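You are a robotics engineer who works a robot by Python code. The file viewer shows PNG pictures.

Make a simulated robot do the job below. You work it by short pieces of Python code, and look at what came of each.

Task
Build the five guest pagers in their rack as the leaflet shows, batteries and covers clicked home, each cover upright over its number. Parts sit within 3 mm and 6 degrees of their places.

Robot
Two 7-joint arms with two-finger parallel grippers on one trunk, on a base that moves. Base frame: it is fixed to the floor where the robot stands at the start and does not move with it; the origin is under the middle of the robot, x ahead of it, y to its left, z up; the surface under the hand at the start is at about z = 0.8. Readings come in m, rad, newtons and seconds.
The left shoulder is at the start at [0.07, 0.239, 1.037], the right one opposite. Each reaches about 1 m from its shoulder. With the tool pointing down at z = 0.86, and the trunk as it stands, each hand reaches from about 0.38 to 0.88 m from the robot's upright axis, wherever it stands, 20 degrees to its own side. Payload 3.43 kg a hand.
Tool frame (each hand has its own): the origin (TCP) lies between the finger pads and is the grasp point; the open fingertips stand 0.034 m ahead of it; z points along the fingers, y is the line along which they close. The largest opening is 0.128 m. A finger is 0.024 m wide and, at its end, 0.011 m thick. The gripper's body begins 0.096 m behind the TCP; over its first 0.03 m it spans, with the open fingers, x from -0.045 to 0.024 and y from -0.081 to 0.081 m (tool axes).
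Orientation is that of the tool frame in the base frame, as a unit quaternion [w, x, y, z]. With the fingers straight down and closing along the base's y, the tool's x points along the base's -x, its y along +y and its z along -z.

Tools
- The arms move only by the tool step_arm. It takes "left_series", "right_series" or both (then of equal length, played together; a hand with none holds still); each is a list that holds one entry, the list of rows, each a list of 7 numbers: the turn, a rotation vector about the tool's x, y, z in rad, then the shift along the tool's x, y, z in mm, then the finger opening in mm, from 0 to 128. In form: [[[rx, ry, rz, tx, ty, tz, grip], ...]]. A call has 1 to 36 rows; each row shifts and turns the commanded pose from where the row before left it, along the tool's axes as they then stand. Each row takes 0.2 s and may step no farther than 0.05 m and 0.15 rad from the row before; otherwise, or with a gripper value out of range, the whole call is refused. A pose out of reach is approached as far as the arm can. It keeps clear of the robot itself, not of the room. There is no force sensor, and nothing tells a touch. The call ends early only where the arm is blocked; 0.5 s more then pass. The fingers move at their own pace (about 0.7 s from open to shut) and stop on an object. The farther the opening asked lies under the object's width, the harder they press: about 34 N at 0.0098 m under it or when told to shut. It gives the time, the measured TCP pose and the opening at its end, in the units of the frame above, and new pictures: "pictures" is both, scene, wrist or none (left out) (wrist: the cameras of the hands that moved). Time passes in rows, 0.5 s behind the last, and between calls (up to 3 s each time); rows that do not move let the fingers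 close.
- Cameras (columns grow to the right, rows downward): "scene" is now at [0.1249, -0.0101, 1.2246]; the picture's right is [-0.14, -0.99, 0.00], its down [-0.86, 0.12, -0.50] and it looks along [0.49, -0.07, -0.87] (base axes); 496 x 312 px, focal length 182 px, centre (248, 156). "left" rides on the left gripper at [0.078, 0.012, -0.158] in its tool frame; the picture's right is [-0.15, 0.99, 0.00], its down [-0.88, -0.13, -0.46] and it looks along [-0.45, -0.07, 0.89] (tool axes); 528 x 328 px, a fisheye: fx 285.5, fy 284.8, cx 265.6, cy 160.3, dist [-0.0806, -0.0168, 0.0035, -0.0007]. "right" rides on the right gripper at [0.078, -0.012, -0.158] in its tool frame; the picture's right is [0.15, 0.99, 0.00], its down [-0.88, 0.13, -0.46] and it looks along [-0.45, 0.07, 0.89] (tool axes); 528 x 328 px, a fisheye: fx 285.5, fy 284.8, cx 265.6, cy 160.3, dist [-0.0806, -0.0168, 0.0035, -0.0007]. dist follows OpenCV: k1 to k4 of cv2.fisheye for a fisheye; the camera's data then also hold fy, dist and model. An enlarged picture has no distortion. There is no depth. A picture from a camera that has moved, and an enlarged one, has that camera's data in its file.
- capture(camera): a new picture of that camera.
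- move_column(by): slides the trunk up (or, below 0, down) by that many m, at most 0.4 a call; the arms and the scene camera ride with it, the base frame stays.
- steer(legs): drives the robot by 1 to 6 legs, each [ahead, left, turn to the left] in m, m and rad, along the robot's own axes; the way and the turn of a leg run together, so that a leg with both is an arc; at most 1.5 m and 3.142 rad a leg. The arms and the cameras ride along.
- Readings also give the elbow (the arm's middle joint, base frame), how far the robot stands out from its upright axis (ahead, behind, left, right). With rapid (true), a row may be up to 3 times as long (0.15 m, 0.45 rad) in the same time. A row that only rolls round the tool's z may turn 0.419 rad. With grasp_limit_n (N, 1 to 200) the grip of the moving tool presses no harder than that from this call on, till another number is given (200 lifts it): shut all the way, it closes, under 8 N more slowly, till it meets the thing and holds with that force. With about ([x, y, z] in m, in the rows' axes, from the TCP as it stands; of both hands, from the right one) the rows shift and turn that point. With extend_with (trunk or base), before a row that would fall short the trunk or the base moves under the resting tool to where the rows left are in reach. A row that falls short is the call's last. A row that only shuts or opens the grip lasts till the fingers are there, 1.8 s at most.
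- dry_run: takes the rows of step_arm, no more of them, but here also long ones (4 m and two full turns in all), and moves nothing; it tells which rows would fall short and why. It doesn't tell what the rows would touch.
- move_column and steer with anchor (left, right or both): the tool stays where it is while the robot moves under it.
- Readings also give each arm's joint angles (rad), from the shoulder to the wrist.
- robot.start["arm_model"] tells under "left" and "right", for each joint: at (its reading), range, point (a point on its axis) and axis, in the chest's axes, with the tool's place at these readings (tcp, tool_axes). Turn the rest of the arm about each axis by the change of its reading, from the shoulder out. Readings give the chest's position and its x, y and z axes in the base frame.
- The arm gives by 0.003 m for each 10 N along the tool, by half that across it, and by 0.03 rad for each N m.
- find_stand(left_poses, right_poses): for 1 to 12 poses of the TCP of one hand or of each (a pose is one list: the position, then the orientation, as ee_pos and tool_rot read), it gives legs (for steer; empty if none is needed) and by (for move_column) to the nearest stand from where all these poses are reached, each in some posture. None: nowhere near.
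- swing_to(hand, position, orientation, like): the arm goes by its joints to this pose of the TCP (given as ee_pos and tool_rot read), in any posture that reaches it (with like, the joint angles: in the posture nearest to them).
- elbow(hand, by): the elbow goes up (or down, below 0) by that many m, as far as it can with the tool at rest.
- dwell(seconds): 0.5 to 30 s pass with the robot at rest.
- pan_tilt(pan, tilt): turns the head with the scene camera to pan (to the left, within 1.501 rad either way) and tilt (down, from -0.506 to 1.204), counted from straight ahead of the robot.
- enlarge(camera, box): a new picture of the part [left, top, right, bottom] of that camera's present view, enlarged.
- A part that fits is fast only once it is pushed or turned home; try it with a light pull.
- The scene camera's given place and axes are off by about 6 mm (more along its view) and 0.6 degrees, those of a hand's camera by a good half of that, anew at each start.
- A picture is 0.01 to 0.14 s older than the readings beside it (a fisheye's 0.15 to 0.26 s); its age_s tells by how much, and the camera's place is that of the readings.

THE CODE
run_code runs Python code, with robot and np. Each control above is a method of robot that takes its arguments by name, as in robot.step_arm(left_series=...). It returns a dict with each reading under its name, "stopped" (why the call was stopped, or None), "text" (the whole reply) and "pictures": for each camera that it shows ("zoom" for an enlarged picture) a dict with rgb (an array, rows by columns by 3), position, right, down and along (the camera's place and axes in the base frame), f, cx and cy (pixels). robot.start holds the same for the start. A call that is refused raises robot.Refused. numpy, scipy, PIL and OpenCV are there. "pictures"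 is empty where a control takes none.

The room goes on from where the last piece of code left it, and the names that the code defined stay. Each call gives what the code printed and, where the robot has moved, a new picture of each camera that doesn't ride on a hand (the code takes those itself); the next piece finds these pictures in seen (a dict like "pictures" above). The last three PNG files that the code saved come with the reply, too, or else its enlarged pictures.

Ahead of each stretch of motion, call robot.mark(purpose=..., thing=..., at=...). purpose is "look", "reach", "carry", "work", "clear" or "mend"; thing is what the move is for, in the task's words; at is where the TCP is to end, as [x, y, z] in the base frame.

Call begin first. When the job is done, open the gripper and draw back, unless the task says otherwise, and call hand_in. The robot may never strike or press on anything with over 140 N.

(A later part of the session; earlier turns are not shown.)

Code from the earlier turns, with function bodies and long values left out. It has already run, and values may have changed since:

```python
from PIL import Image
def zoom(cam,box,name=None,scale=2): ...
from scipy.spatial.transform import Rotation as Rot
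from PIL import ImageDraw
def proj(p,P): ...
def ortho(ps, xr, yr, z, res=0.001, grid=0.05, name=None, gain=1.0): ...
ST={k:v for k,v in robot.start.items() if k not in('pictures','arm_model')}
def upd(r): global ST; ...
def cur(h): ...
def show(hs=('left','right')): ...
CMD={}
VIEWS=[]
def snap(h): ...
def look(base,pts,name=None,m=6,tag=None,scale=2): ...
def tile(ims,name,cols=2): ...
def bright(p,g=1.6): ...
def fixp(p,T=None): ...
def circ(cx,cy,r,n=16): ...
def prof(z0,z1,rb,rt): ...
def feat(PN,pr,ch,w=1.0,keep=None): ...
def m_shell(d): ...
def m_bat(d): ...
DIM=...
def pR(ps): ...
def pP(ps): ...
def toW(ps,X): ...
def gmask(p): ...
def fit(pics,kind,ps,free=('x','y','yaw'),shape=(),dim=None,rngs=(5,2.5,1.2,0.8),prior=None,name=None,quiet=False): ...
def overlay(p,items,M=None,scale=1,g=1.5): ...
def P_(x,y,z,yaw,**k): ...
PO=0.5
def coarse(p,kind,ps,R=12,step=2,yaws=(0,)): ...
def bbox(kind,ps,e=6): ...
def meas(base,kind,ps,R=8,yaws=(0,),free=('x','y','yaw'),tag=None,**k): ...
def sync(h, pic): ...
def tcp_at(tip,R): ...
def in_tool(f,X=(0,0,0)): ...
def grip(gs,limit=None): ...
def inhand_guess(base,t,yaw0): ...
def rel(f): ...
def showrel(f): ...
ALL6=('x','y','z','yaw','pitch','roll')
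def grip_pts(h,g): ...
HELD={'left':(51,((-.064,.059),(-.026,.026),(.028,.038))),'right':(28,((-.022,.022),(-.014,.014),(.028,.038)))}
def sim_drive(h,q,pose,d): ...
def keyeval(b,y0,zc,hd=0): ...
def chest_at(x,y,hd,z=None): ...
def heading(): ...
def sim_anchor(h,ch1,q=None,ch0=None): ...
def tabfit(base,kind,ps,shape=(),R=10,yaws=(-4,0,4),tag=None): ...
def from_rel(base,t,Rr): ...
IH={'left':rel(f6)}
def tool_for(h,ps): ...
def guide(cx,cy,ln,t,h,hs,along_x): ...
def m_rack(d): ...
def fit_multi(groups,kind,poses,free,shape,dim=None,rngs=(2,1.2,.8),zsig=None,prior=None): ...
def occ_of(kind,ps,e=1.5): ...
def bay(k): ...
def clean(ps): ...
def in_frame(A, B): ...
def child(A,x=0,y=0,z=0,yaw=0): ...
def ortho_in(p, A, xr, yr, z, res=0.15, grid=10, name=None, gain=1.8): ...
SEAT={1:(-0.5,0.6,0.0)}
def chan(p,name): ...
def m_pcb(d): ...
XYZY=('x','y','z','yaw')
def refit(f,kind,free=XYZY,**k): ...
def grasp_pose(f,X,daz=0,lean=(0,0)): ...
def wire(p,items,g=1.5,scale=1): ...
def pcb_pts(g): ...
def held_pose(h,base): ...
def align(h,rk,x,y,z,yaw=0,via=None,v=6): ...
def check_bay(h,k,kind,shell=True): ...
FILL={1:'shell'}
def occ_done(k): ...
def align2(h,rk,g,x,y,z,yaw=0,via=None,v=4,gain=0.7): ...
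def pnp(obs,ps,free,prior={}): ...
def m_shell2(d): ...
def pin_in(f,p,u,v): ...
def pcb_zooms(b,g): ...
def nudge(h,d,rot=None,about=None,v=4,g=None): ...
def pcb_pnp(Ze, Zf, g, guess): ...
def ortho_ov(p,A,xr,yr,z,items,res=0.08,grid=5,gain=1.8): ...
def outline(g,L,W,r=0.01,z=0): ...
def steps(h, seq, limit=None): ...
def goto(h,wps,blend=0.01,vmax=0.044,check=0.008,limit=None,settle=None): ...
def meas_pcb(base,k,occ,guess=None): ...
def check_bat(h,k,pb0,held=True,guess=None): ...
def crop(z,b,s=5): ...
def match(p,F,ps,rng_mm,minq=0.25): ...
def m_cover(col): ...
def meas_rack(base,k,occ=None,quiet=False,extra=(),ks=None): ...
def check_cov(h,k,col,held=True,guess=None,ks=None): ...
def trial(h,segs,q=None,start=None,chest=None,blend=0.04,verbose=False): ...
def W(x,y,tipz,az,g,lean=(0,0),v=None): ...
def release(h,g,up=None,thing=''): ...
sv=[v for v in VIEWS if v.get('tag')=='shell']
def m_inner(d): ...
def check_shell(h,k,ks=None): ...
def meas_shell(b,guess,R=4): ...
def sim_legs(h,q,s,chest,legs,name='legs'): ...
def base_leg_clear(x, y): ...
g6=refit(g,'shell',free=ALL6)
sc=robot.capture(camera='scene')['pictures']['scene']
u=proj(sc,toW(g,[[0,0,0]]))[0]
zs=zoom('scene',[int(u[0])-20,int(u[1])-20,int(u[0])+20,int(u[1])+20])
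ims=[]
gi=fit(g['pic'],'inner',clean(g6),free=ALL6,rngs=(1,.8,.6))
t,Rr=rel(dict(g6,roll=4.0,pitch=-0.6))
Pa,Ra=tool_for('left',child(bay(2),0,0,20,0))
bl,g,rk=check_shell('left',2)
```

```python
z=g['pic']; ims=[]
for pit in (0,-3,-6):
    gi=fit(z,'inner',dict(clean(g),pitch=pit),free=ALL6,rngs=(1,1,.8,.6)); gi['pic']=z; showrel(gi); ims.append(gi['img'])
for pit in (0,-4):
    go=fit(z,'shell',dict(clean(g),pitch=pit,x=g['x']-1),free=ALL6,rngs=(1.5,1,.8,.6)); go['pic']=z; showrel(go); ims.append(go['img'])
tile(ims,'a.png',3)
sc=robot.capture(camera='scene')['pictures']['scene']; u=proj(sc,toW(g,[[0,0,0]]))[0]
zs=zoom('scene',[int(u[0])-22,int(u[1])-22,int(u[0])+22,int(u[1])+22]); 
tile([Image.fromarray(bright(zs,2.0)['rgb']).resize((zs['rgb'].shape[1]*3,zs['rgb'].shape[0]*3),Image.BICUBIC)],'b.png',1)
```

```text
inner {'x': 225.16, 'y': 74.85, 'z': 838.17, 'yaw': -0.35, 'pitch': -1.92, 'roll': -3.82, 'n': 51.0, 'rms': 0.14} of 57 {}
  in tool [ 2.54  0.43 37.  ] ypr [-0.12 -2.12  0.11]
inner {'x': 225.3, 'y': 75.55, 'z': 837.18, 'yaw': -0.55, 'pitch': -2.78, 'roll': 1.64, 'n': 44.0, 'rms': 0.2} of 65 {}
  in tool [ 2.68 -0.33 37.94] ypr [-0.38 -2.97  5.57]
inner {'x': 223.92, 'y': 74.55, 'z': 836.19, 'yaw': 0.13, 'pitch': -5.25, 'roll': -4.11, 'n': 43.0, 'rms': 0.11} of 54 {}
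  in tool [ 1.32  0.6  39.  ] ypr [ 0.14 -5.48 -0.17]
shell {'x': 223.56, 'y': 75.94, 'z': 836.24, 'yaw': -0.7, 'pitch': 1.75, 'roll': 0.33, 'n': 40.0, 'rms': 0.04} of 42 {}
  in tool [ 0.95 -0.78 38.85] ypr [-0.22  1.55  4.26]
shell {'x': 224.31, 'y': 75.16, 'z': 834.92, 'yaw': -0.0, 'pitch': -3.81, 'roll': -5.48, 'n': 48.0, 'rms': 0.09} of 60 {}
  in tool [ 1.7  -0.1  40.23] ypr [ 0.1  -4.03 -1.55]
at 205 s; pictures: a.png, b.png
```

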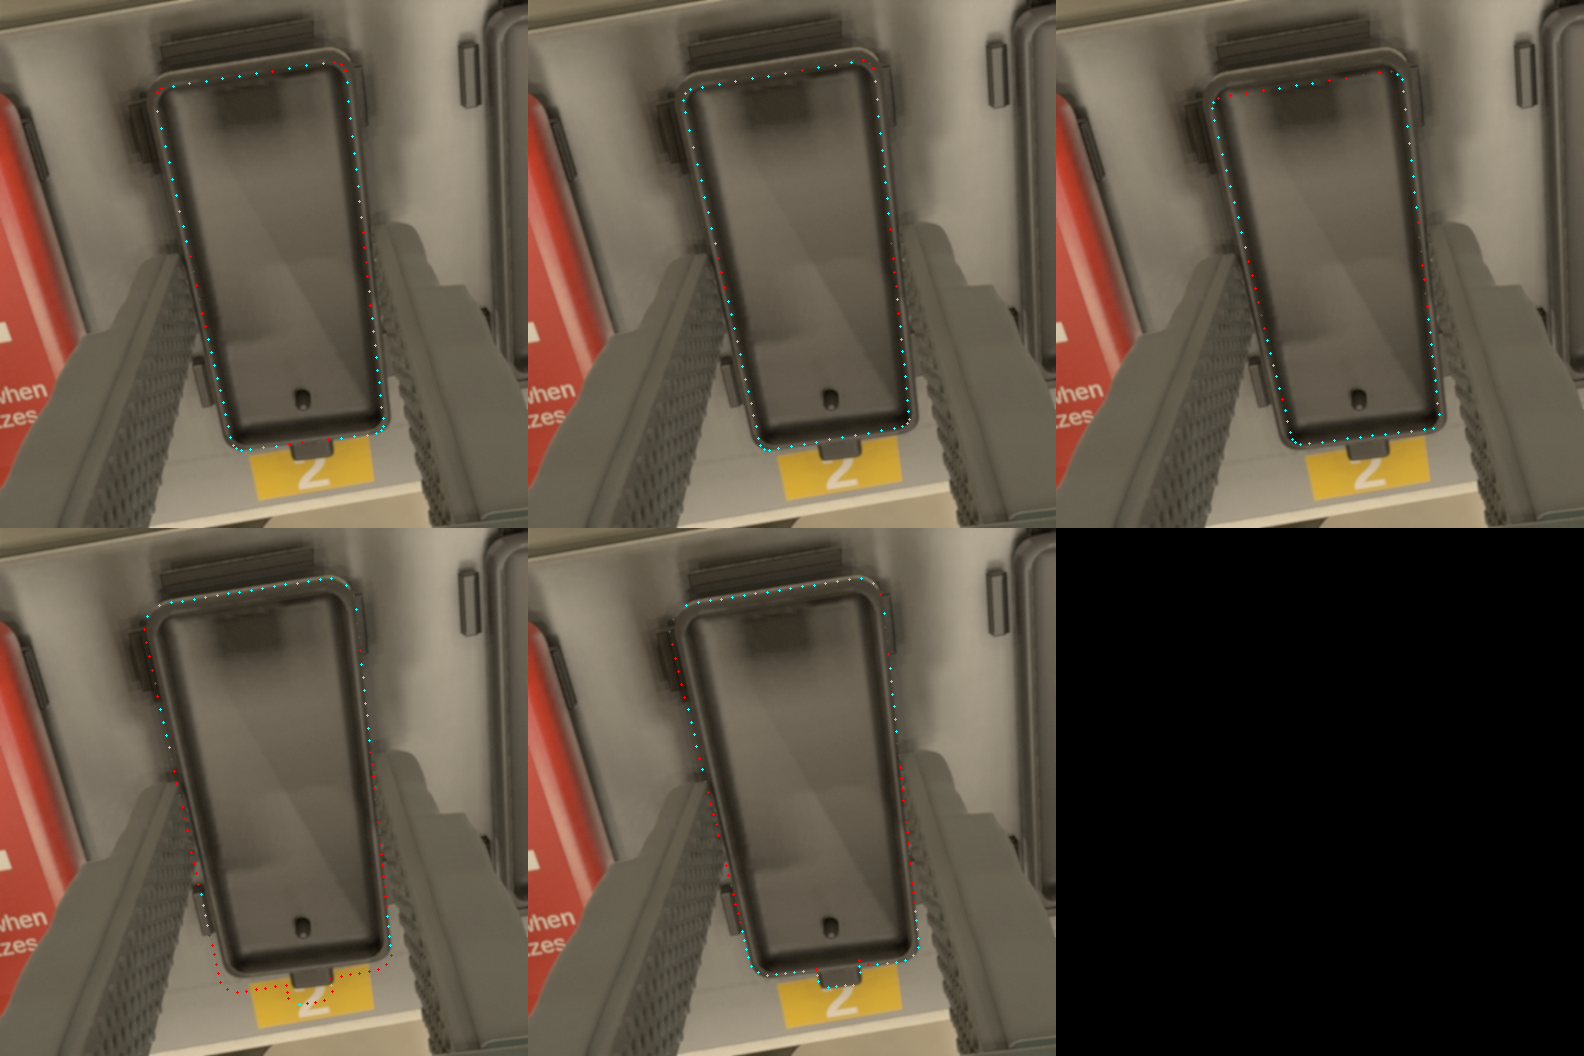

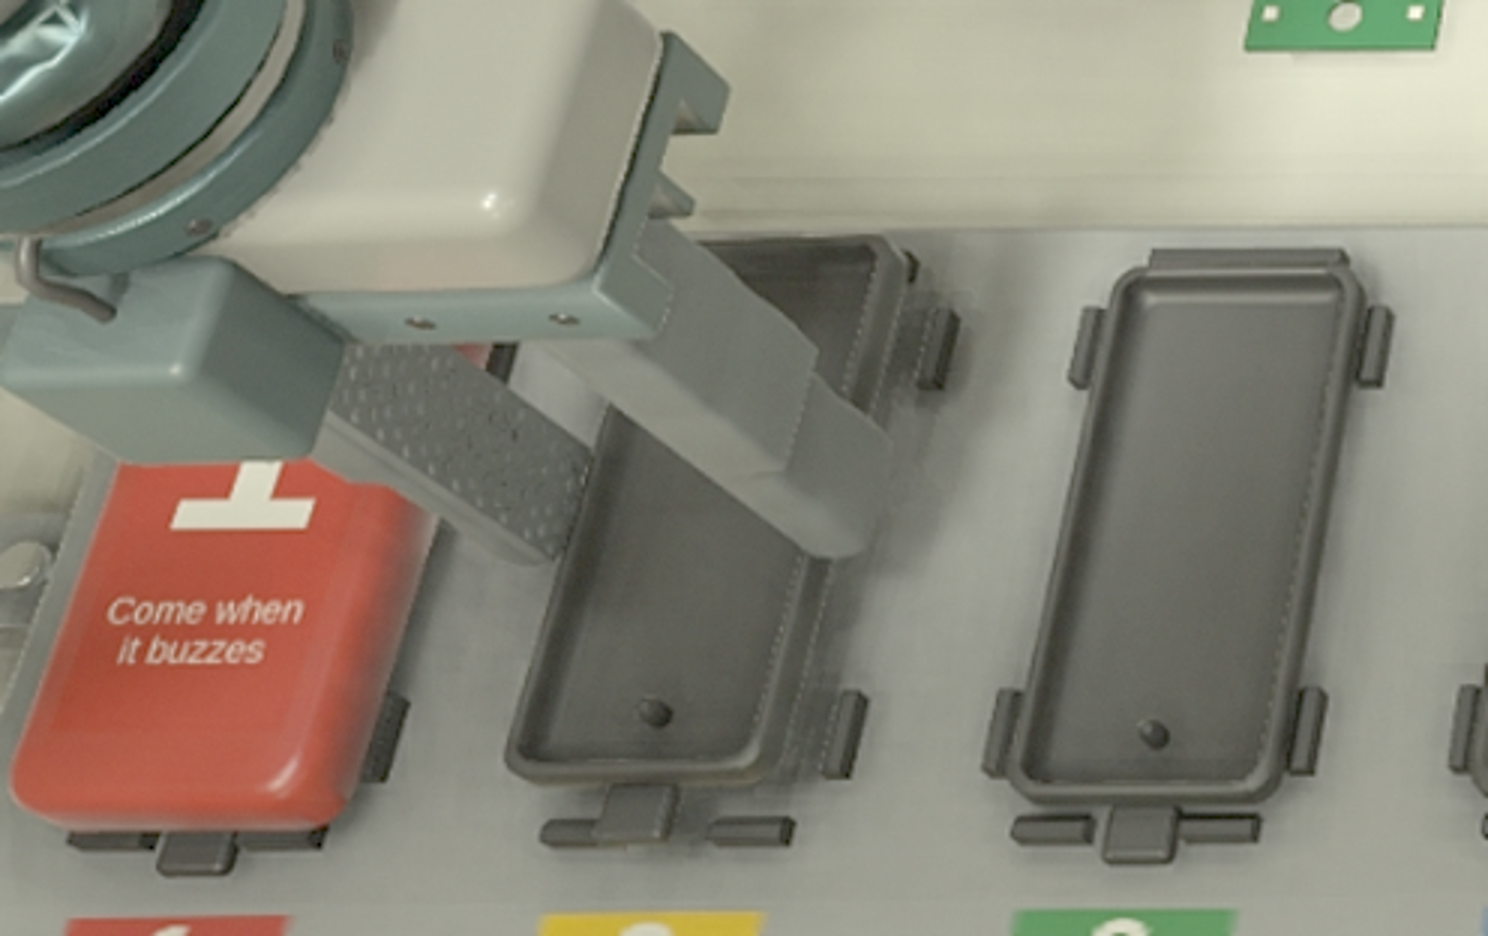

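```python
def tool_ortho(z,zt,res=0.12,grid=5):
    A=from_rel(z if 'T' in z else z,np.array([0,0,0.0378]),Rot.from_euler('x',180,degrees=True)); return ortho_in(z,A,(-68,62),(-32,32),zt,res,grid,None,2.2),A
I0,A0=tool_ortho(sv[16],10); I1,A1=tool_ortho(g['pic'],10)
tile([I0,I1],'a.png')
```

```text
at 205 s; pictures: a.png
```

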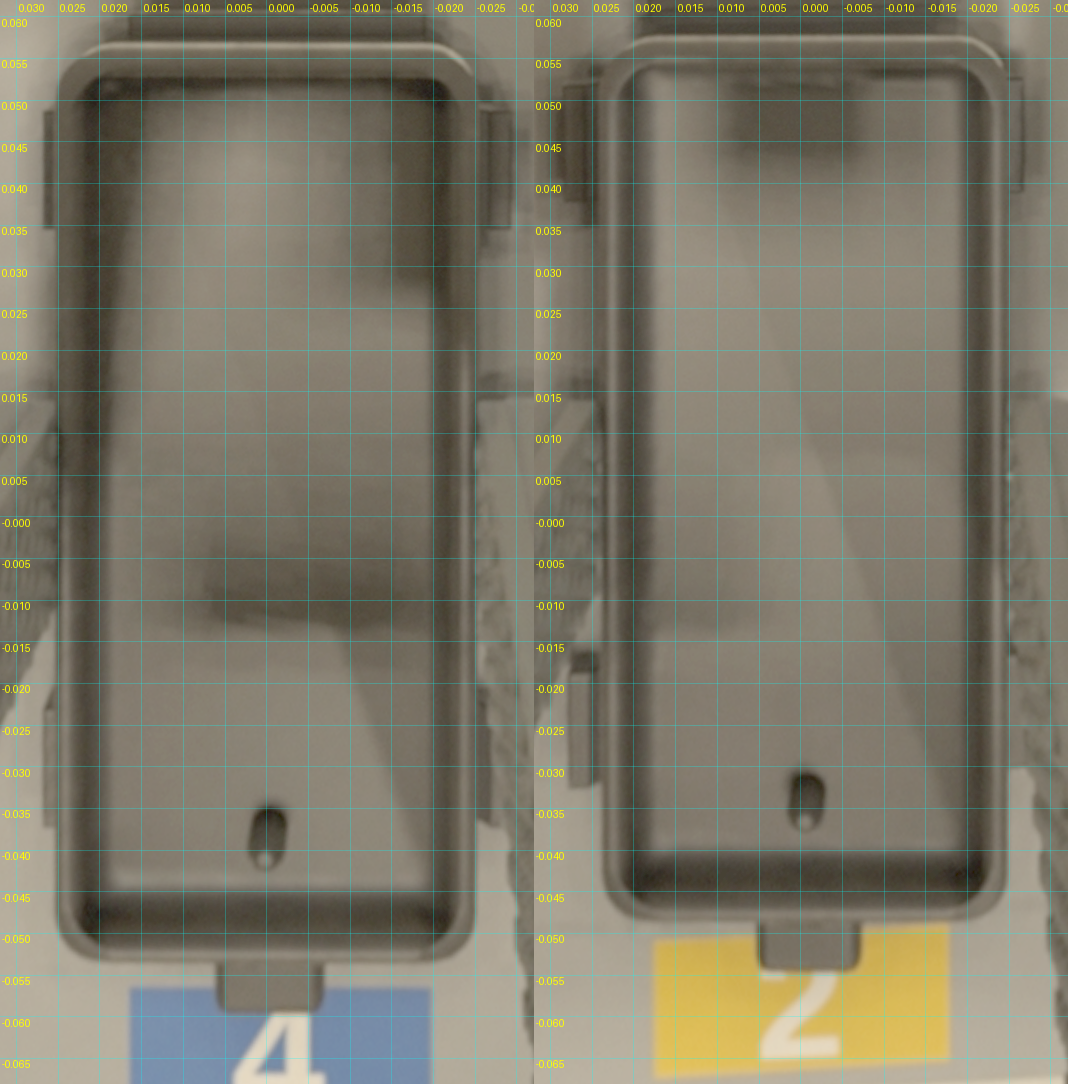

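```python
z=g['pic']; ims=[]
g0=from_rel(z,np.array([0.0,0,0.045]),Rot.from_euler('x',180,degrees=True))
go=fit(z,'shell',g0,free=ALL6,rngs=(1,.8,.6)); go['pic']=z; showrel(go); ims.append(go['img'])
gi=fit(z,'inner',g0,free=ALL6,rngs=(1,.8,.6)); gi['pic']=z; showrel(gi); ims.append(gi['img'])
gj=fit(z,'inner',g0,free=XYZY,rngs=(1,.8,.6)); gj['pic']=z; showrel(gj); ims.append(gj['img'])
tile(ims,'a.png',3)
rk=meas_rack(bl,2,occ_of('shell',gj)+occ_done(2),ks=(1,2,3,4,5)); print(in_frame(rk,gj)); tile([overlay(p,[('rack',rk,rk['dim'])]) for p in rk['pics']],'b.png',3)
```

```text
shell {'x': 223.43, 'y': 74.96, 'z': 832.1, 'yaw': -0.31, 'pitch': -0.92, 'roll': -4.22, 'n': 51.0, 'rms': 0.07} of 53 {}
  in tool [ 0.83 -0.09 43.05] ypr [-0.01 -1.13 -0.3 ]
inner {'x': 225.65, 'y': 74.87, 'z': 837.48, 'yaw': -0.3, 'pitch': -3.71, 'roll': -3.65, 'n': 49.0, 'rms': 0.12} of 62 {}
  in tool [ 3.03  0.36 37.68] ypr [-0.19 -3.92  0.28]
inner {'x': 223.67, 'y': 74.1, 'z': 831.76, 'yaw': -0.42, 'pitch': 0.21, 'roll': -3.92, 'n': 39.0, 'rms': 0.07} of 53 {}
  in tool [ 1.08  0.75 43.45] ypr [-0.04  0.    0.  ]
rack {'x': 224.56, 'y': 76.97, 'z': 816.02, 'yaw': -0.18, 'pitch': -0.17, 'roll': 0.35, 'n': 237.0, 'rms': 0.19} of 326 {}
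(array([-0.8317, -2.7762, 15.76  ]), array([-0.2433,  0.3782, -4.2737]))
at 205 s; pictures: a.png, b.png
```

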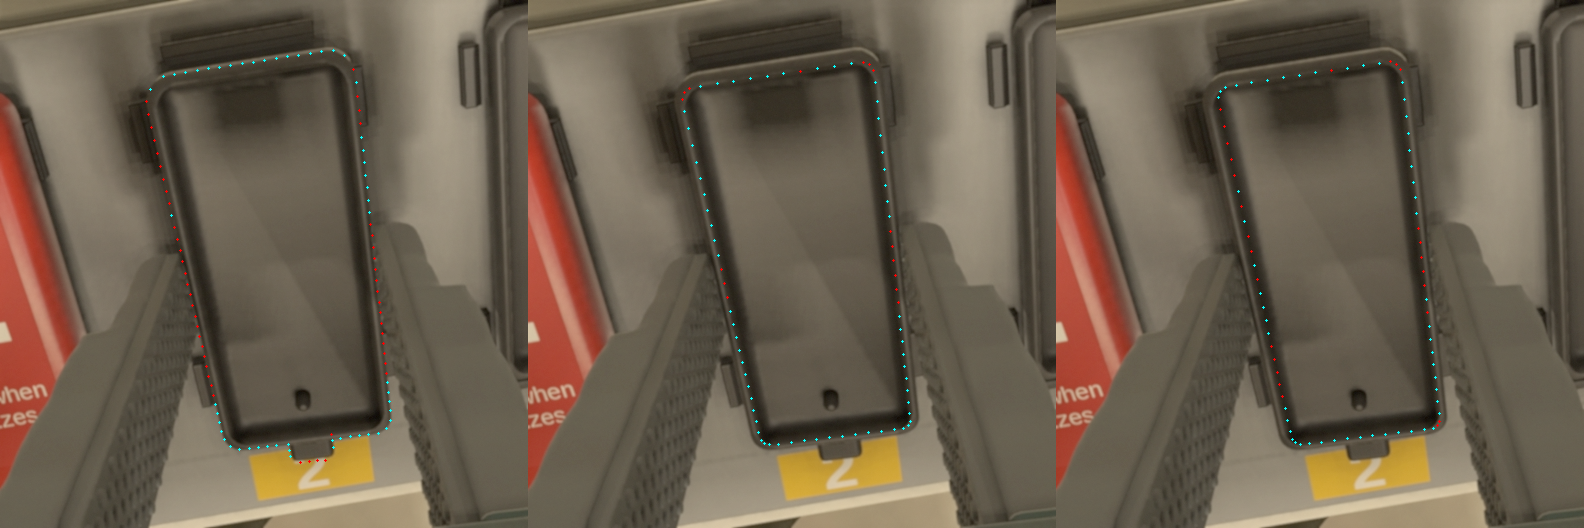

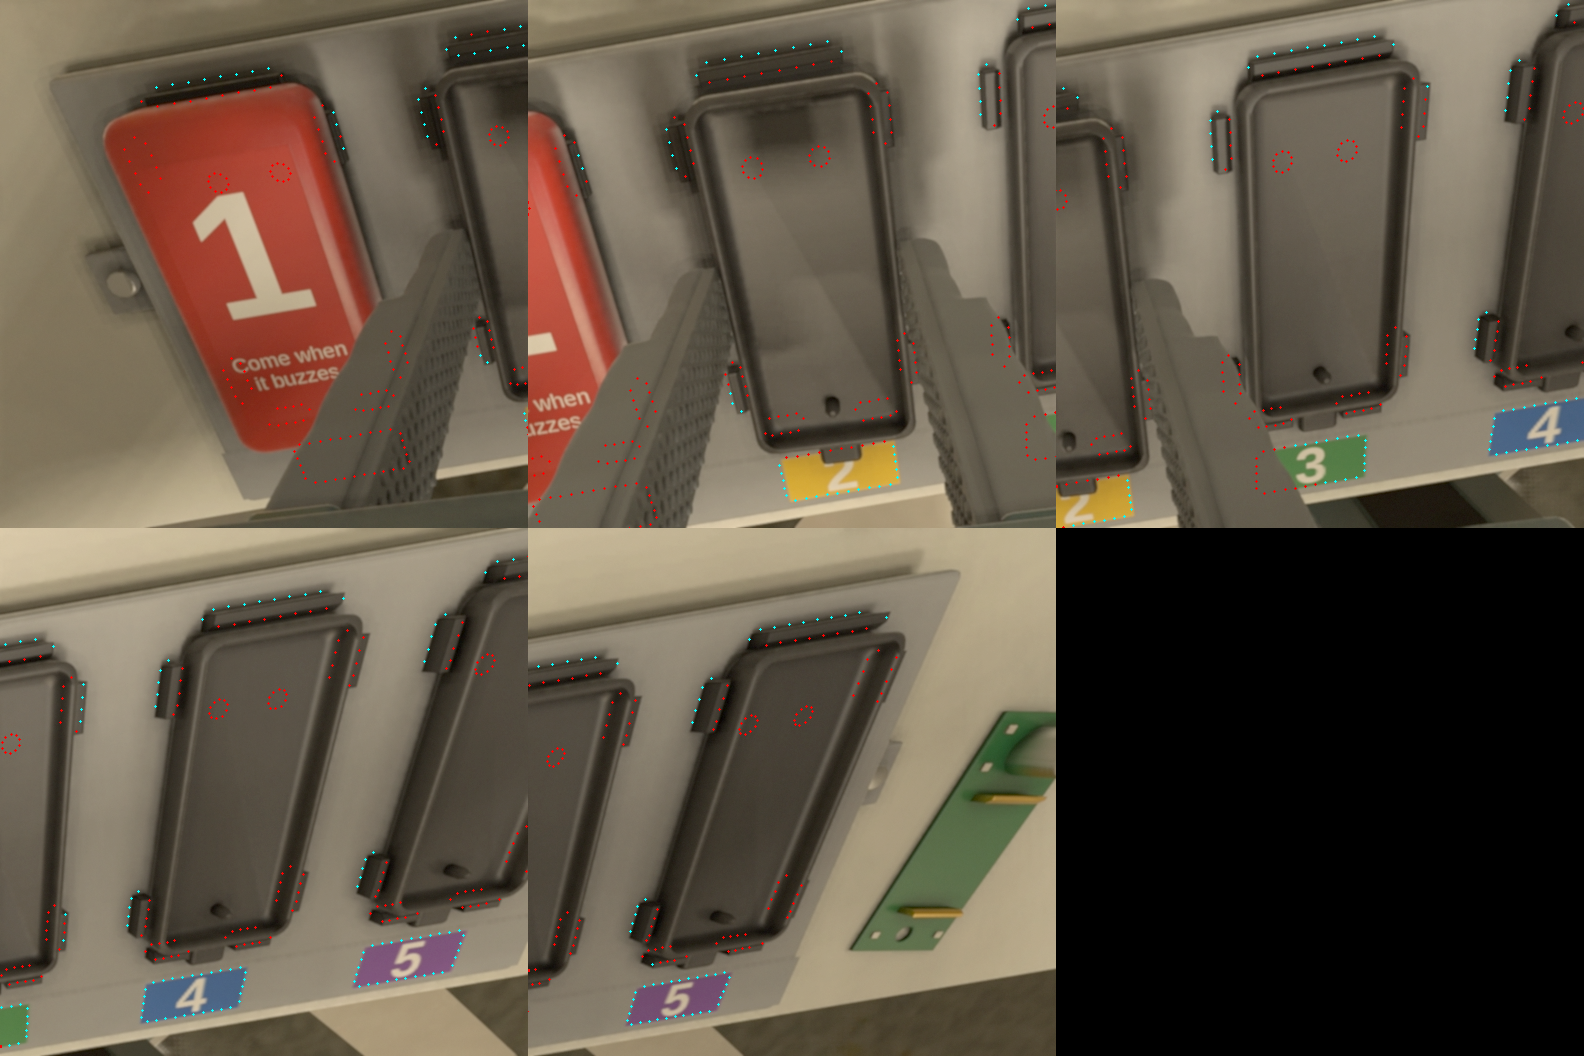

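```python
IH['left']=(np.array([0.0005,0.0002,0.0438]),Rot.from_euler('x',180,degrees=True))
r=align('left',rk,-0.4,0,-0.8,0,via=9,v=4)
bl,g,rk=check_shell('left',2,ks=(1,2,3,4,5))
zs=zoom('scene',[int(u[0])-22,int(u[1])-22,int(u[0])+22,int(u[1])+22]); 
tile([Image.fromarray(bright(zs,2.0)['rgb']).resize((zs['rgb'].shape[1]*2,zs['rgb'].shape[0]*2),Image.BICUBIC)],'b.png',1)
```

```text
left err mm [-0.3 -1.2  3.3] deg [-0.12  0.17 -0.17] grip 0.05 elbow [-0.0126, 0.3055, 1.1783] q [0.367, 1.082, -0.913, 2.049, -2.215, 1.389, 0.848]
shell in bay 2 [1.78 1.03 3.5 ] [-0.47  0.54  0.15] n 33 rms 0.18 | rack [221.9, 75.7, 814.7] n 246 rms 0.19
  in tool [ 0.55 -0.51 43.8 ] ypr [-0.12 -0.    0.  ]
at 207 s; pictures: scene, a.png, b.png
```

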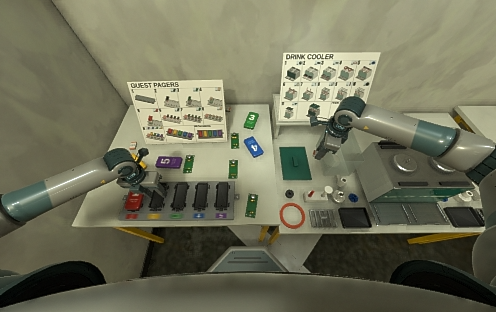

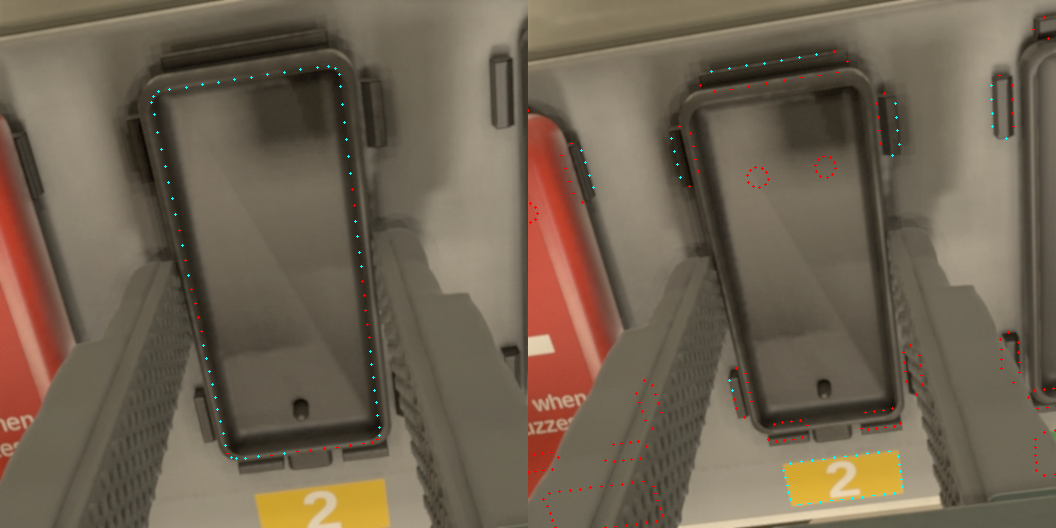

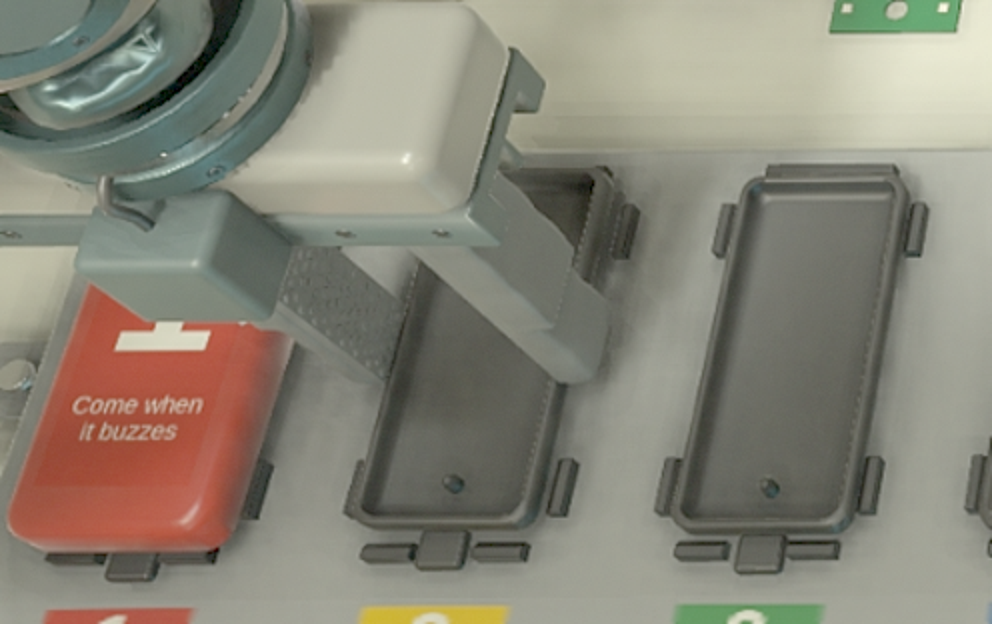

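```python
r=steps('left',[((-1.6,-0.6,0.5),None,2),((0,0,-0.8),None,1),((0,0,0),None,2)])
bl,g,rk=check_shell('left',2,ks=(1,2,3,4,5))
zs=zoom('scene',[int(u[0])-22,int(u[1])-22,int(u[0])+22,int(u[1])+22]); 
tile([Image.fromarray(bright(zs,2.0)['rgb']).resize((zs['rgb'].shape[1]*2,zs['rgb'].shape[0]*2),Image.BICUBIC)],'b.png',1)
```

```text
left err mm [ 0.8 -0.6  3.3] deg [-0.12  0.17 -0.17] grip 0.05 elbow [-0.0151, 0.3049, 1.1799] q [0.365, 1.082, -0.913, 2.051, -2.215, 1.388, 0.848]
shell in bay 2 [1.44 1.01 3.15] [-0.45  0.65  0.18] n 33 rms 0.25 | rack [221.7, 75.7, 814.8] n 242 rms 0.18
  in tool [ 0.58 -0.48 43.8 ] ypr [-0.12 -0.    0.  ]
at 208 s; pictures: scene, a.png, b.png
```

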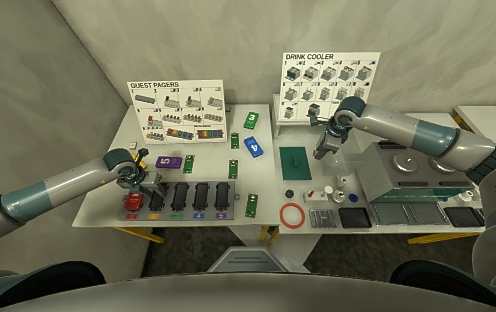

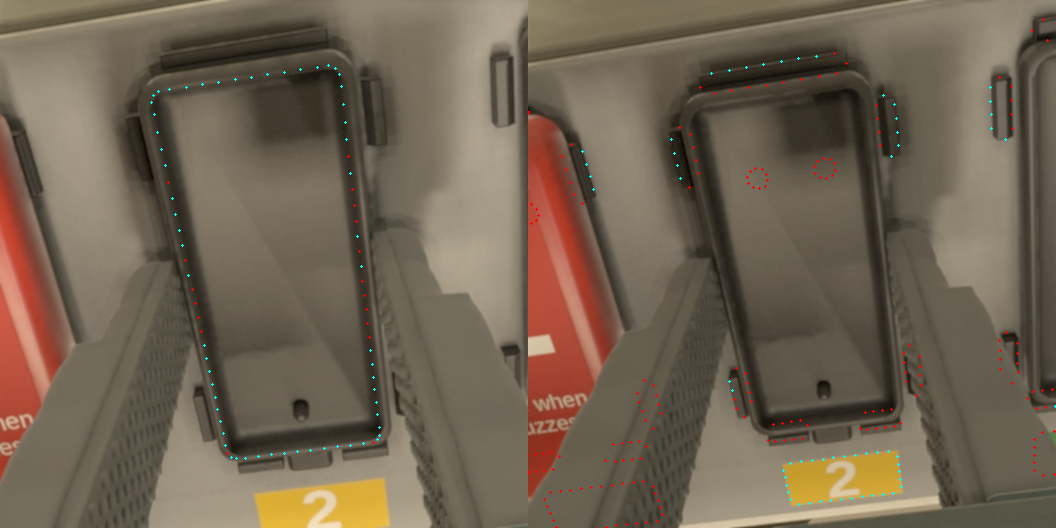

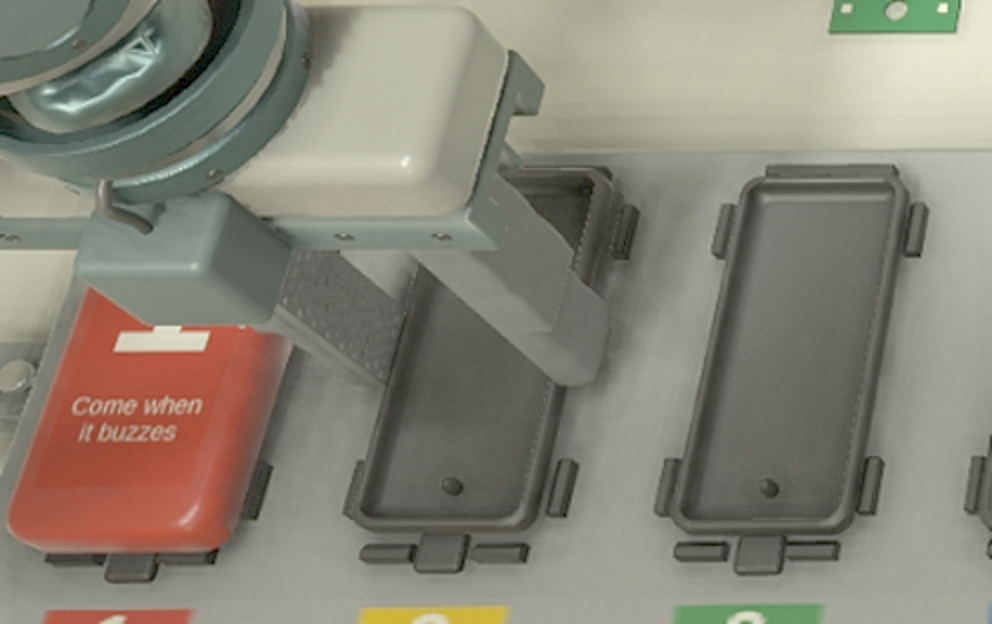

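```python
release('left',60,thing='shell in bay 2')
b=snap('left'); rk=meas_rack(b,2,occ_of('shell',bay(2))+occ_done(2),ks=(1,2,3,4,5))
z=fixp(look(fixp(b),bbox('shell',rk,6),m=2,tag='shell'))
gi=fit(z,'inner',child(rk,0,0.3,0.6),free=('x','y','yaw'),rngs=(1,1,.8,.6)); print(in_frame(rk,gi)); gi['img'].save('a.png')
zs=zoom('scene',[int(u[0])-22,int(u[1])-22,int(u[0])+22,int(u[1])+22]); 
tile([Image.fromarray(bright(zs,2.0)['rgb']).resize((zs['rgb'].shape[1]*2,zs['rgb'].shape[0]*2),Image.BICUBIC)],'b.png',1)
```

```text
left grip 0.0603
rack {'x': 222.15, 'y': 76.3, 'z': 815.6, 'yaw': -0.08, 'pitch': -0.27, 'roll': 0.1, 'n': 221.0, 'rms': 0.25} of 341 {}
inner {'x': 221.45, 'y': 76.66, 'z': 816.2, 'yaw': 0.51, 'pitch': -0.27, 'roll': 0.1, 'n': 49.0, 'rms': 0.29} of 71 {}
(array([-0.6982,  0.3617,  0.6032]), array([0.5888, 0.001 , 0.0028]))
at 209 s; pictures: scene, a.png, b.png
```

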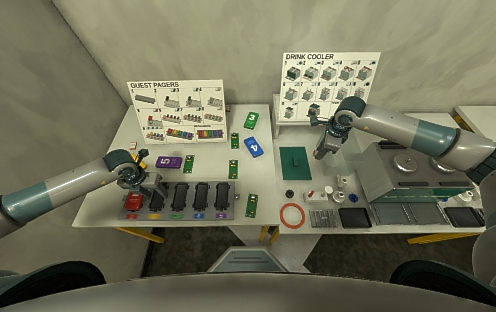

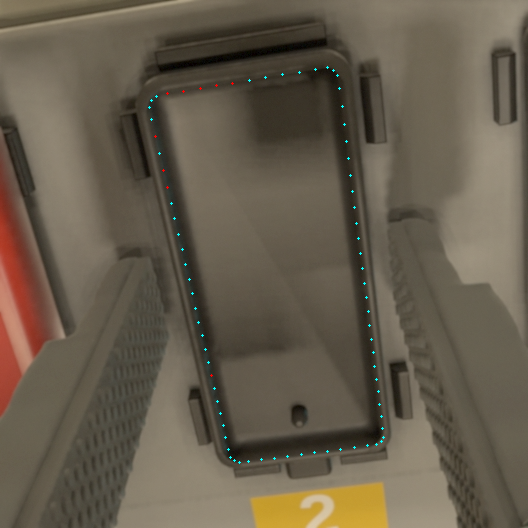

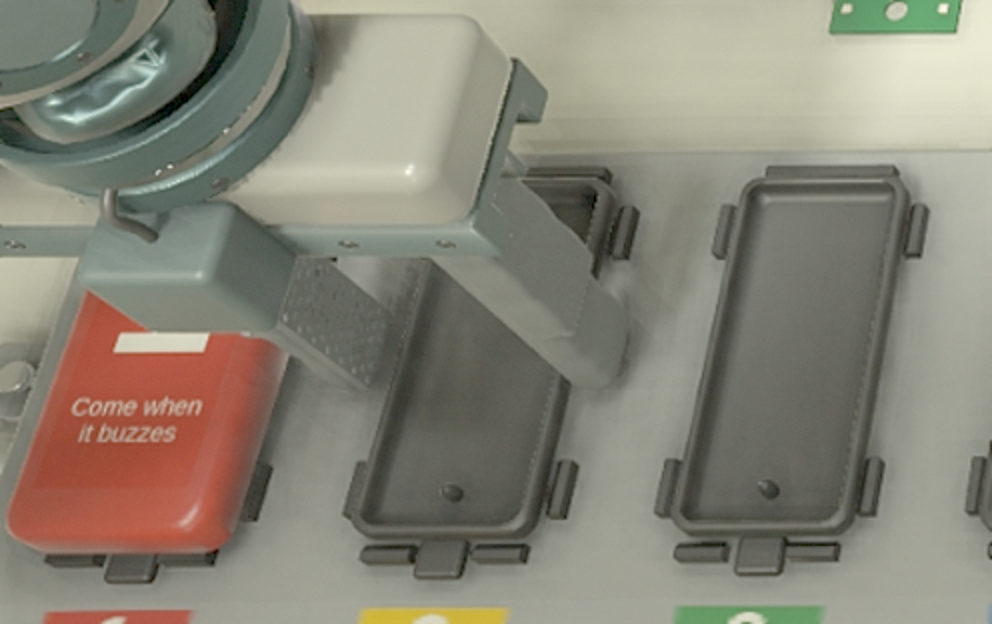

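```python
SEAT[2]=(-0.5,0.4,0.4); FILL[2]='shell'
for n in ('hP','p1','p1b'):
    f=globals()[n]
    if isinstance(f,dict) and 'pic' in f: print(n,f['pic']['t'],f['pic']['grip']); showrel(f)
pv=[v for v in VIEWS if v.get('tag')=='pcb']; print([(round(v['t'],1),v['grip']) for v in pv])
print(SEAT)
```

```text
hP 67.5 0.0167
  in tool [-36.2   -2.24  42.01] ypr [ 2.83 -0.37  0.19]
p1 62.0 0.0326
  in tool [-28.62 -12.06  80.51] ypr [11.99  0.07  0.71]
p1b 63.7 0.0326
  in tool [-36.9    0.02  42.01] ypr [ 0.13 -0.37  0.2 ]
[(63.7, 0.0326), (67.5, 0.0167), (75.1, 0.026), (103.2, 0.042), (108.4, 0.027), (109.3, 0.027), (110.6, 0.027), (111.7, 0.036), (116.4, 0.0718), (118.6, 0.0362), (120.9, 0.0276), (122.9, 0.0364), (128.3, 0.0757), (128.3, 0.0757), (135.8, 0.0576), (135.8, 0.0576)]
{1: (0.1, -1.1, 0.0), 5: (np.float64(0.23441438930406228), np.float64(0.9261206672731891), 0.0), 4: (np.float64(-0.6902550736871644), np.float64(0.3991941078130675), 0.0), 3: (np.float64(-0.06326666021430524), np.float64(-0.7633149190282806), 0.0), 2: (-0.5, 0.4, 0.4)}
at 209 s; pictures: none, as the robot has not moved
```

```python
sc=robot.capture(camera='scene')['pictures']['scene']
PB={}
for n,gs in dict(p2=P_(392,-16,799.5,0),p3=P_(361.5,-235,799.5,0),p4=P_(531,-237,799.5,3.8),p5=P_(186.5,-319,799.5,-9.8)).items():
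    u=proj(sc,toW(gs,[[0,0,0]]))[0]; zs=zoom('scene',[int(u[0])-26,int(u[1])-17,int(u[0])+26,int(u[1])+16])
    f=fit(zs,'pcb',coarse(zs,'pcb',gs,14,2,(0,)),rngs=(3,2,1.2,.8),dim=dict(DIM['pcb'],full=1)); f['pic']=zs; PB[n]=f
zs=PB['p4']['pic']; I=ortho(zs,(0.47,0.61),(-0.27,-0.17),0.801,0.00016,0.005,None,1.3); I.save('a.png')
tile([PB[n]['img'] for n in PB],'b.png')
```

```text
pcb {'x': 390.67, 'y': -11.68, 'z': 799.5, 'yaw': 0.36, 'n': 88.0, 'rms': 0.39} of 169 {}
pcb {'x': 360.96, 'y': -231.03, 'z': 799.5, 'yaw': 0.05, 'n': 98.0, 'rms': 0.26} of 167 {}
pcb {'x': 533.24, 'y': -233.14, 'z': 799.5, 'yaw': 4.06, 'n': 96.0, 'rms': 0.21} of 162 {}
pcb {'x': 183.93, 'y': -317.44, 'z': 799.5, 'yaw': -9.71, 'n': 128.0, 'rms': 0.23} of 178 {}
at 209 s; pictures: a.png, b.png
```

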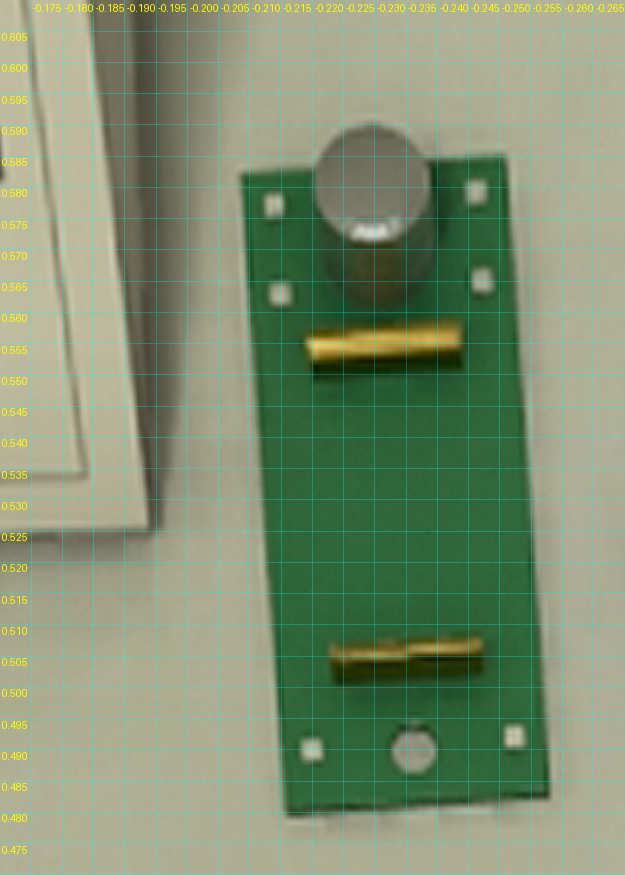

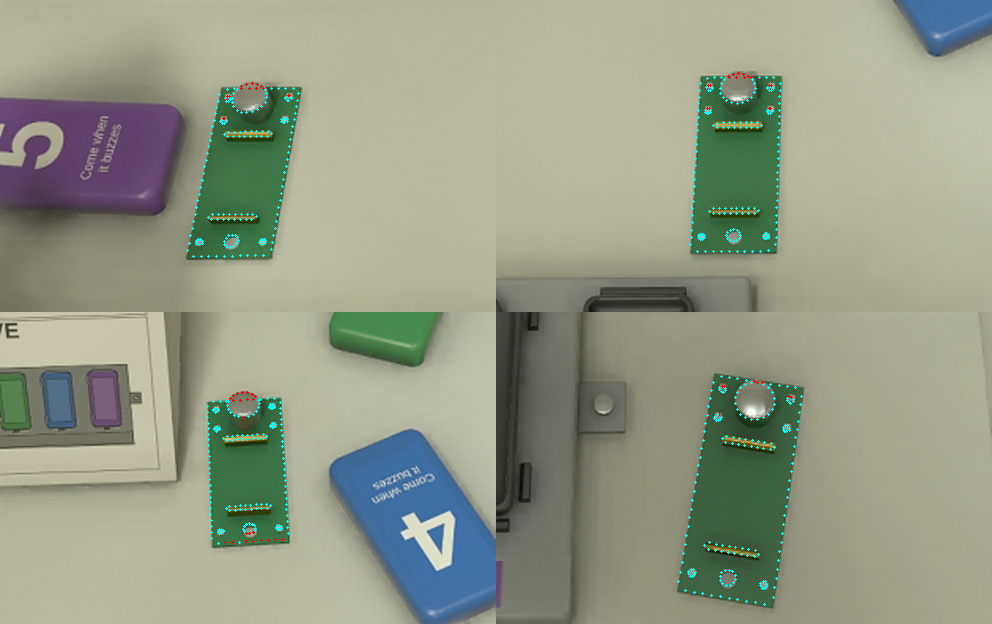

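```python
P0,R0_,_=CMD['left']
robot.mark(purpose='reach',thing='circuit board for bay 2',at=[0.428,-0.016,0.842])
r=goto('left',[(P0+[0,0,0.022],R0_,60,14),W(390,0,846,0,36),W(428,-16,830,0,32,v=20)],blend=0.015,settle=2)
def meas_board(b,guess,R=4,free=XYZY,quiet=False): return meas(b,'pcb',guess,R=R,free=free,dim=dict(DIM['pcb'],full=1),quiet=quiet)
bl=snap('left'); f=meas_board(bl,P_(392,-16,799.5,0)); print('motor in tool',in_tool(f,(36,0,0))); f['img'].save('a.png')
```

```text
left err mm [ 0.5 -0.4  0.4] deg [-0.23 -0.   -0.23] grip 0.0327 elbow [0.1418, 0.1684, 1.129] q [0.737, 0.635, -0.956, 1.497, -2.211, 1.552, 0.663]
pcb {'x': 390.57, 'y': -17.48, 'z': 799.83, 'yaw': 0.02, 'n': 114.0, 'rms': 0.09} of 116 {}
motor in tool [-1.0133  0.7105 64.8138]
at 211 s; pictures: scene, a.png
```

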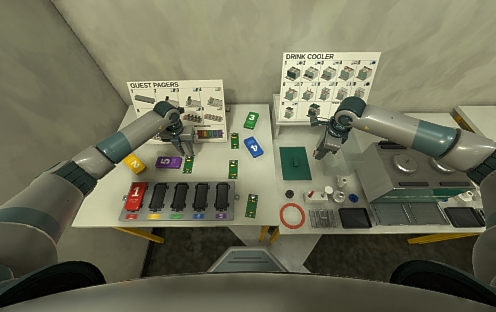

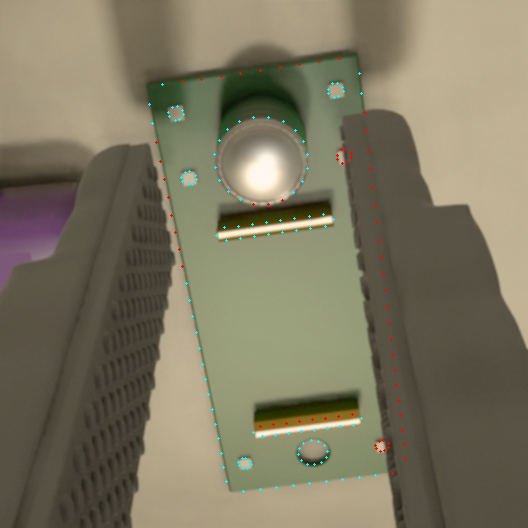

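```python
def down_to_motor(h,f,lean=(0,0),g=30,zt=8.2):
    sync(h,f['pic']); Pg,Rg=grasp_pose(f,(36,0,zt),lean=lean)
    r=goto(h,[(Pg,Rg,g,10)],settle=3,check=0.002)
    b=snap(h); f2=meas_board(b,clean(f),R=3); P,R=f2['pic']['T']; tip=in_frame(f2,P_(*(1000*(P+R.apply([0,0,.034]))),0))[0]; print('tips in board frame',tip.round(2)); f2['img'].save('a.png'); return f2,tip
f2,tip=down_to_motor('left',f)
```

```text
left err mm [ 1.7  0.2 -1.2] deg [-0.23  0.11  0.21] grip 0.0302 elbow [0.142, 0.1652, 1.1186] q [0.721, 0.616, -0.967, 1.445, -2.229, 1.508, 0.649]
pcb {'x': 389.58, 'y': -16.82, 'z': 798.46, 'yaw': 0.07, 'n': 69.0, 'rms': 0.08} of 76 {}
tips in board frame [38.52 -0.3   8.52]
at 213 s; pictures: scene, a.png
```

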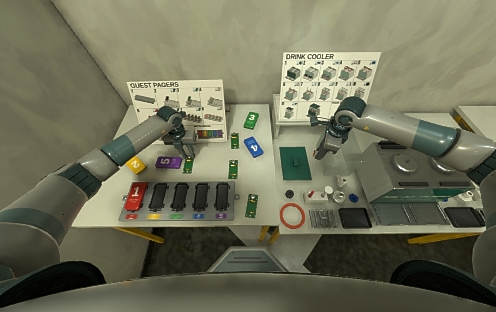

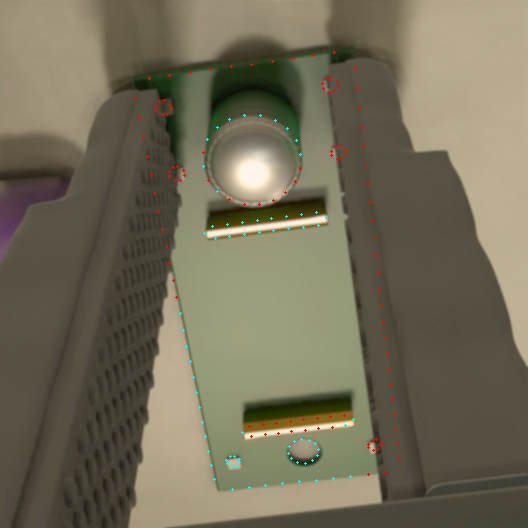

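```python
r=grip({'left':0},limit=30); assert 0.0155<ST['left_grip_width']<0.0185
bl=snap('left'); hP=meas_board(bl,clean(f2),R=1); showrel(hP); hP['img'].save('b.png')
IH['left']=rel(hP); HELD['left']=(17,((-.09,.014),(-.021,.021),(.028,.043)))
sync('left',hP['pic']); P0,R0_,_=CMD['left']
Pa,Ra=tool_for('left',child(bay(2),-1,0,22,0)); Pe=tool_for('left',child(bay(2),0,0,5,0))[0]
robot.mark(purpose='carry',thing='circuit board to bay 2',at=[float(v) for v in Pe])
r=goto('left',[(P0+[0,0,0.045],R0_,0,16),(Pa+[0.02,-0.01,0.01],Ra,0,36),(Pa,Ra,0,14)],blend=0.02)
def check_pcb(h,k,ks=None,free=('x','y','yaw')):
    b=snap(h); g=meas_board(b,held_pose(h,b),R=1,free=free,quiet=True)
    ks=ks or [j for j in range(k-2,k+3) if 1<=j<=5]
    rk=meas_rack(b,k,occ_of('pcb',g,1)+occ_of('shell',bay(k))+occ_done(k),quiet=True,ks=ks)
    t,a=in_frame(rk,g); print('board in bay',k,t.round(2),a.round(2),'n',g['n'],'rms %.2f'%g['rms'],'| rack',[round(float(rk[c]),1) for c in 'xyz'],'n',rk['n'],'rms %.2f'%rk['rms']); showrel(g)
    tile([g['img'],rk['img']],'a.png'); return b,g,rk
bl,g,rk=check_pcb('left',2)
```

```text
left grip 0.0165
pcb {'x': 391.42, 'y': -17.96, 'z': 801.86, 'yaw': -0.24, 'n': 38.0, 'rms': 0.14} of 43 {}
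  in tool [-36.63   0.4   39.18] ypr [-0.54 -0.23  0.17]
left err mm [-0.3  2.4 -0.7] deg [-0.06 -0.   -0.31] grip 0.0169 elbow [0.007, 0.2997, 1.1749] q [0.435, 1.047, -0.892, 1.986, -2.162, 1.435, 0.805]
board in bay 2 [-0.36  2.56 19.89] [ 0.27 -1.83 -0.05] n 24 rms 0.20 | rack [225.0, 77.0, 815.9] n 132 rms 0.19
  in tool [-33.87  -0.06  39.17] ypr [-0.33 -0.23  0.17]
at 216 s; pictures: scene, b.png, a.png
```

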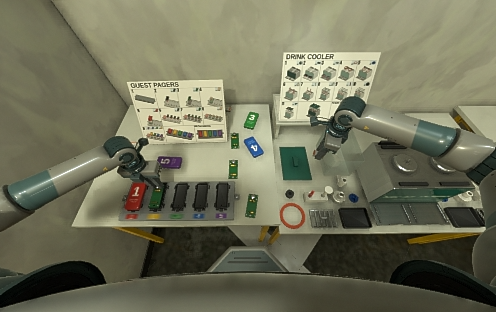

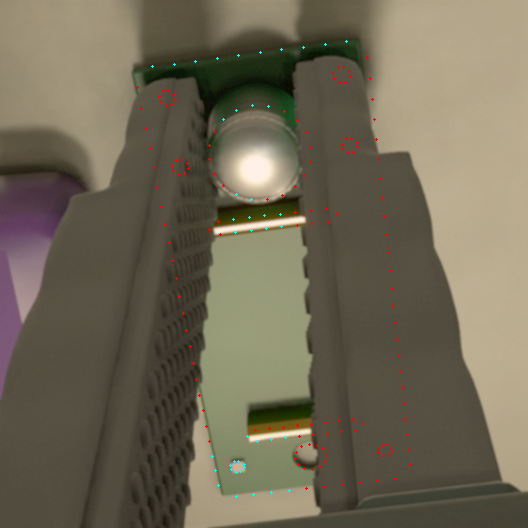

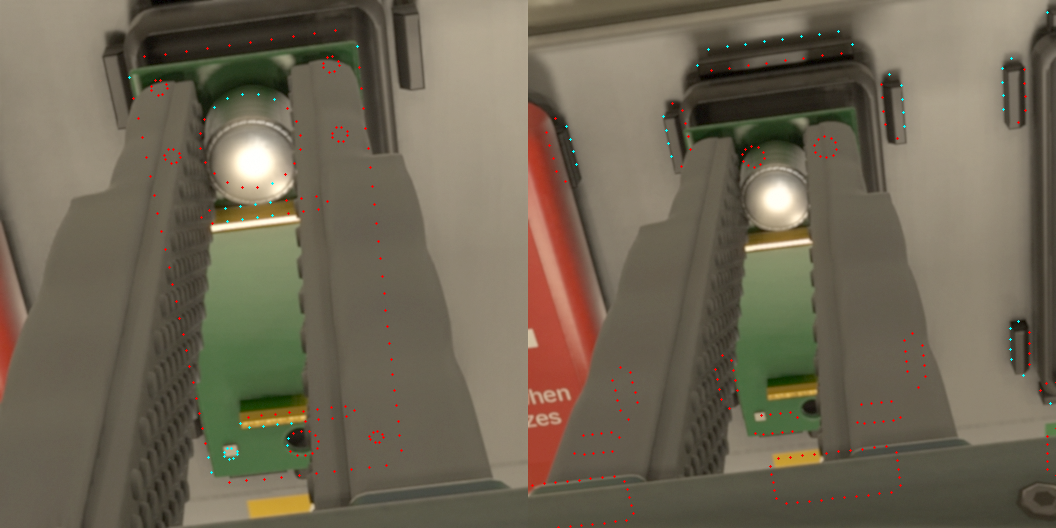

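```python
bf=fixp(bl); g0=from_rel(bl,np.array([-0.0385,0,0.0425]),Rot.from_euler('x',180,degrees=True))
za=fixp(look(bf,toW(g0,[[-58,-8,0],[-24,28,7]]),m=1)); zb=fixp(look(bf,toW(g0,[[66,-34,-20],[14,34,10]]),m=1))
def gridim(z,s=2,g=1.7,step=25):
    im=Image.fromarray(bright(z,g)['rgb']); im=im.resize((im.width*s,im.height*s),Image.BICUBIC); d=ImageDraw.Draw(im)
    for k in range(0,max(z['rgb'].shape[:2]),step):
        d.line([k*s,0,k*s,6],fill=(255,255,0)); d.line([0,k*s,6,k*s],fill=(255,255,0))
        if k%50==0: d.text((k*s+2,8),str(k),fill=(255,255,0)); d.text((8,k*s),str(k),fill=(255,255,0))
    return im
gridim(za).save('a.png'); gridim(zb).save('b.png'); print(za['rgb'].shape,zb['rgb'].shape,PO)
u=proj(sc,toW(bay(2),[[0,0,0]]))[0]; zs=zoom('scene',[int(u[0])-22,int(u[1])-22,int(u[0])+22,int(u[1])+22]); gridim(zs,3,1.8).save('c.png')
```

```text
(528, 528, 3) (528, 528, 3) 0.5
at 216 s; pictures: a.png, b.png, c.png
```

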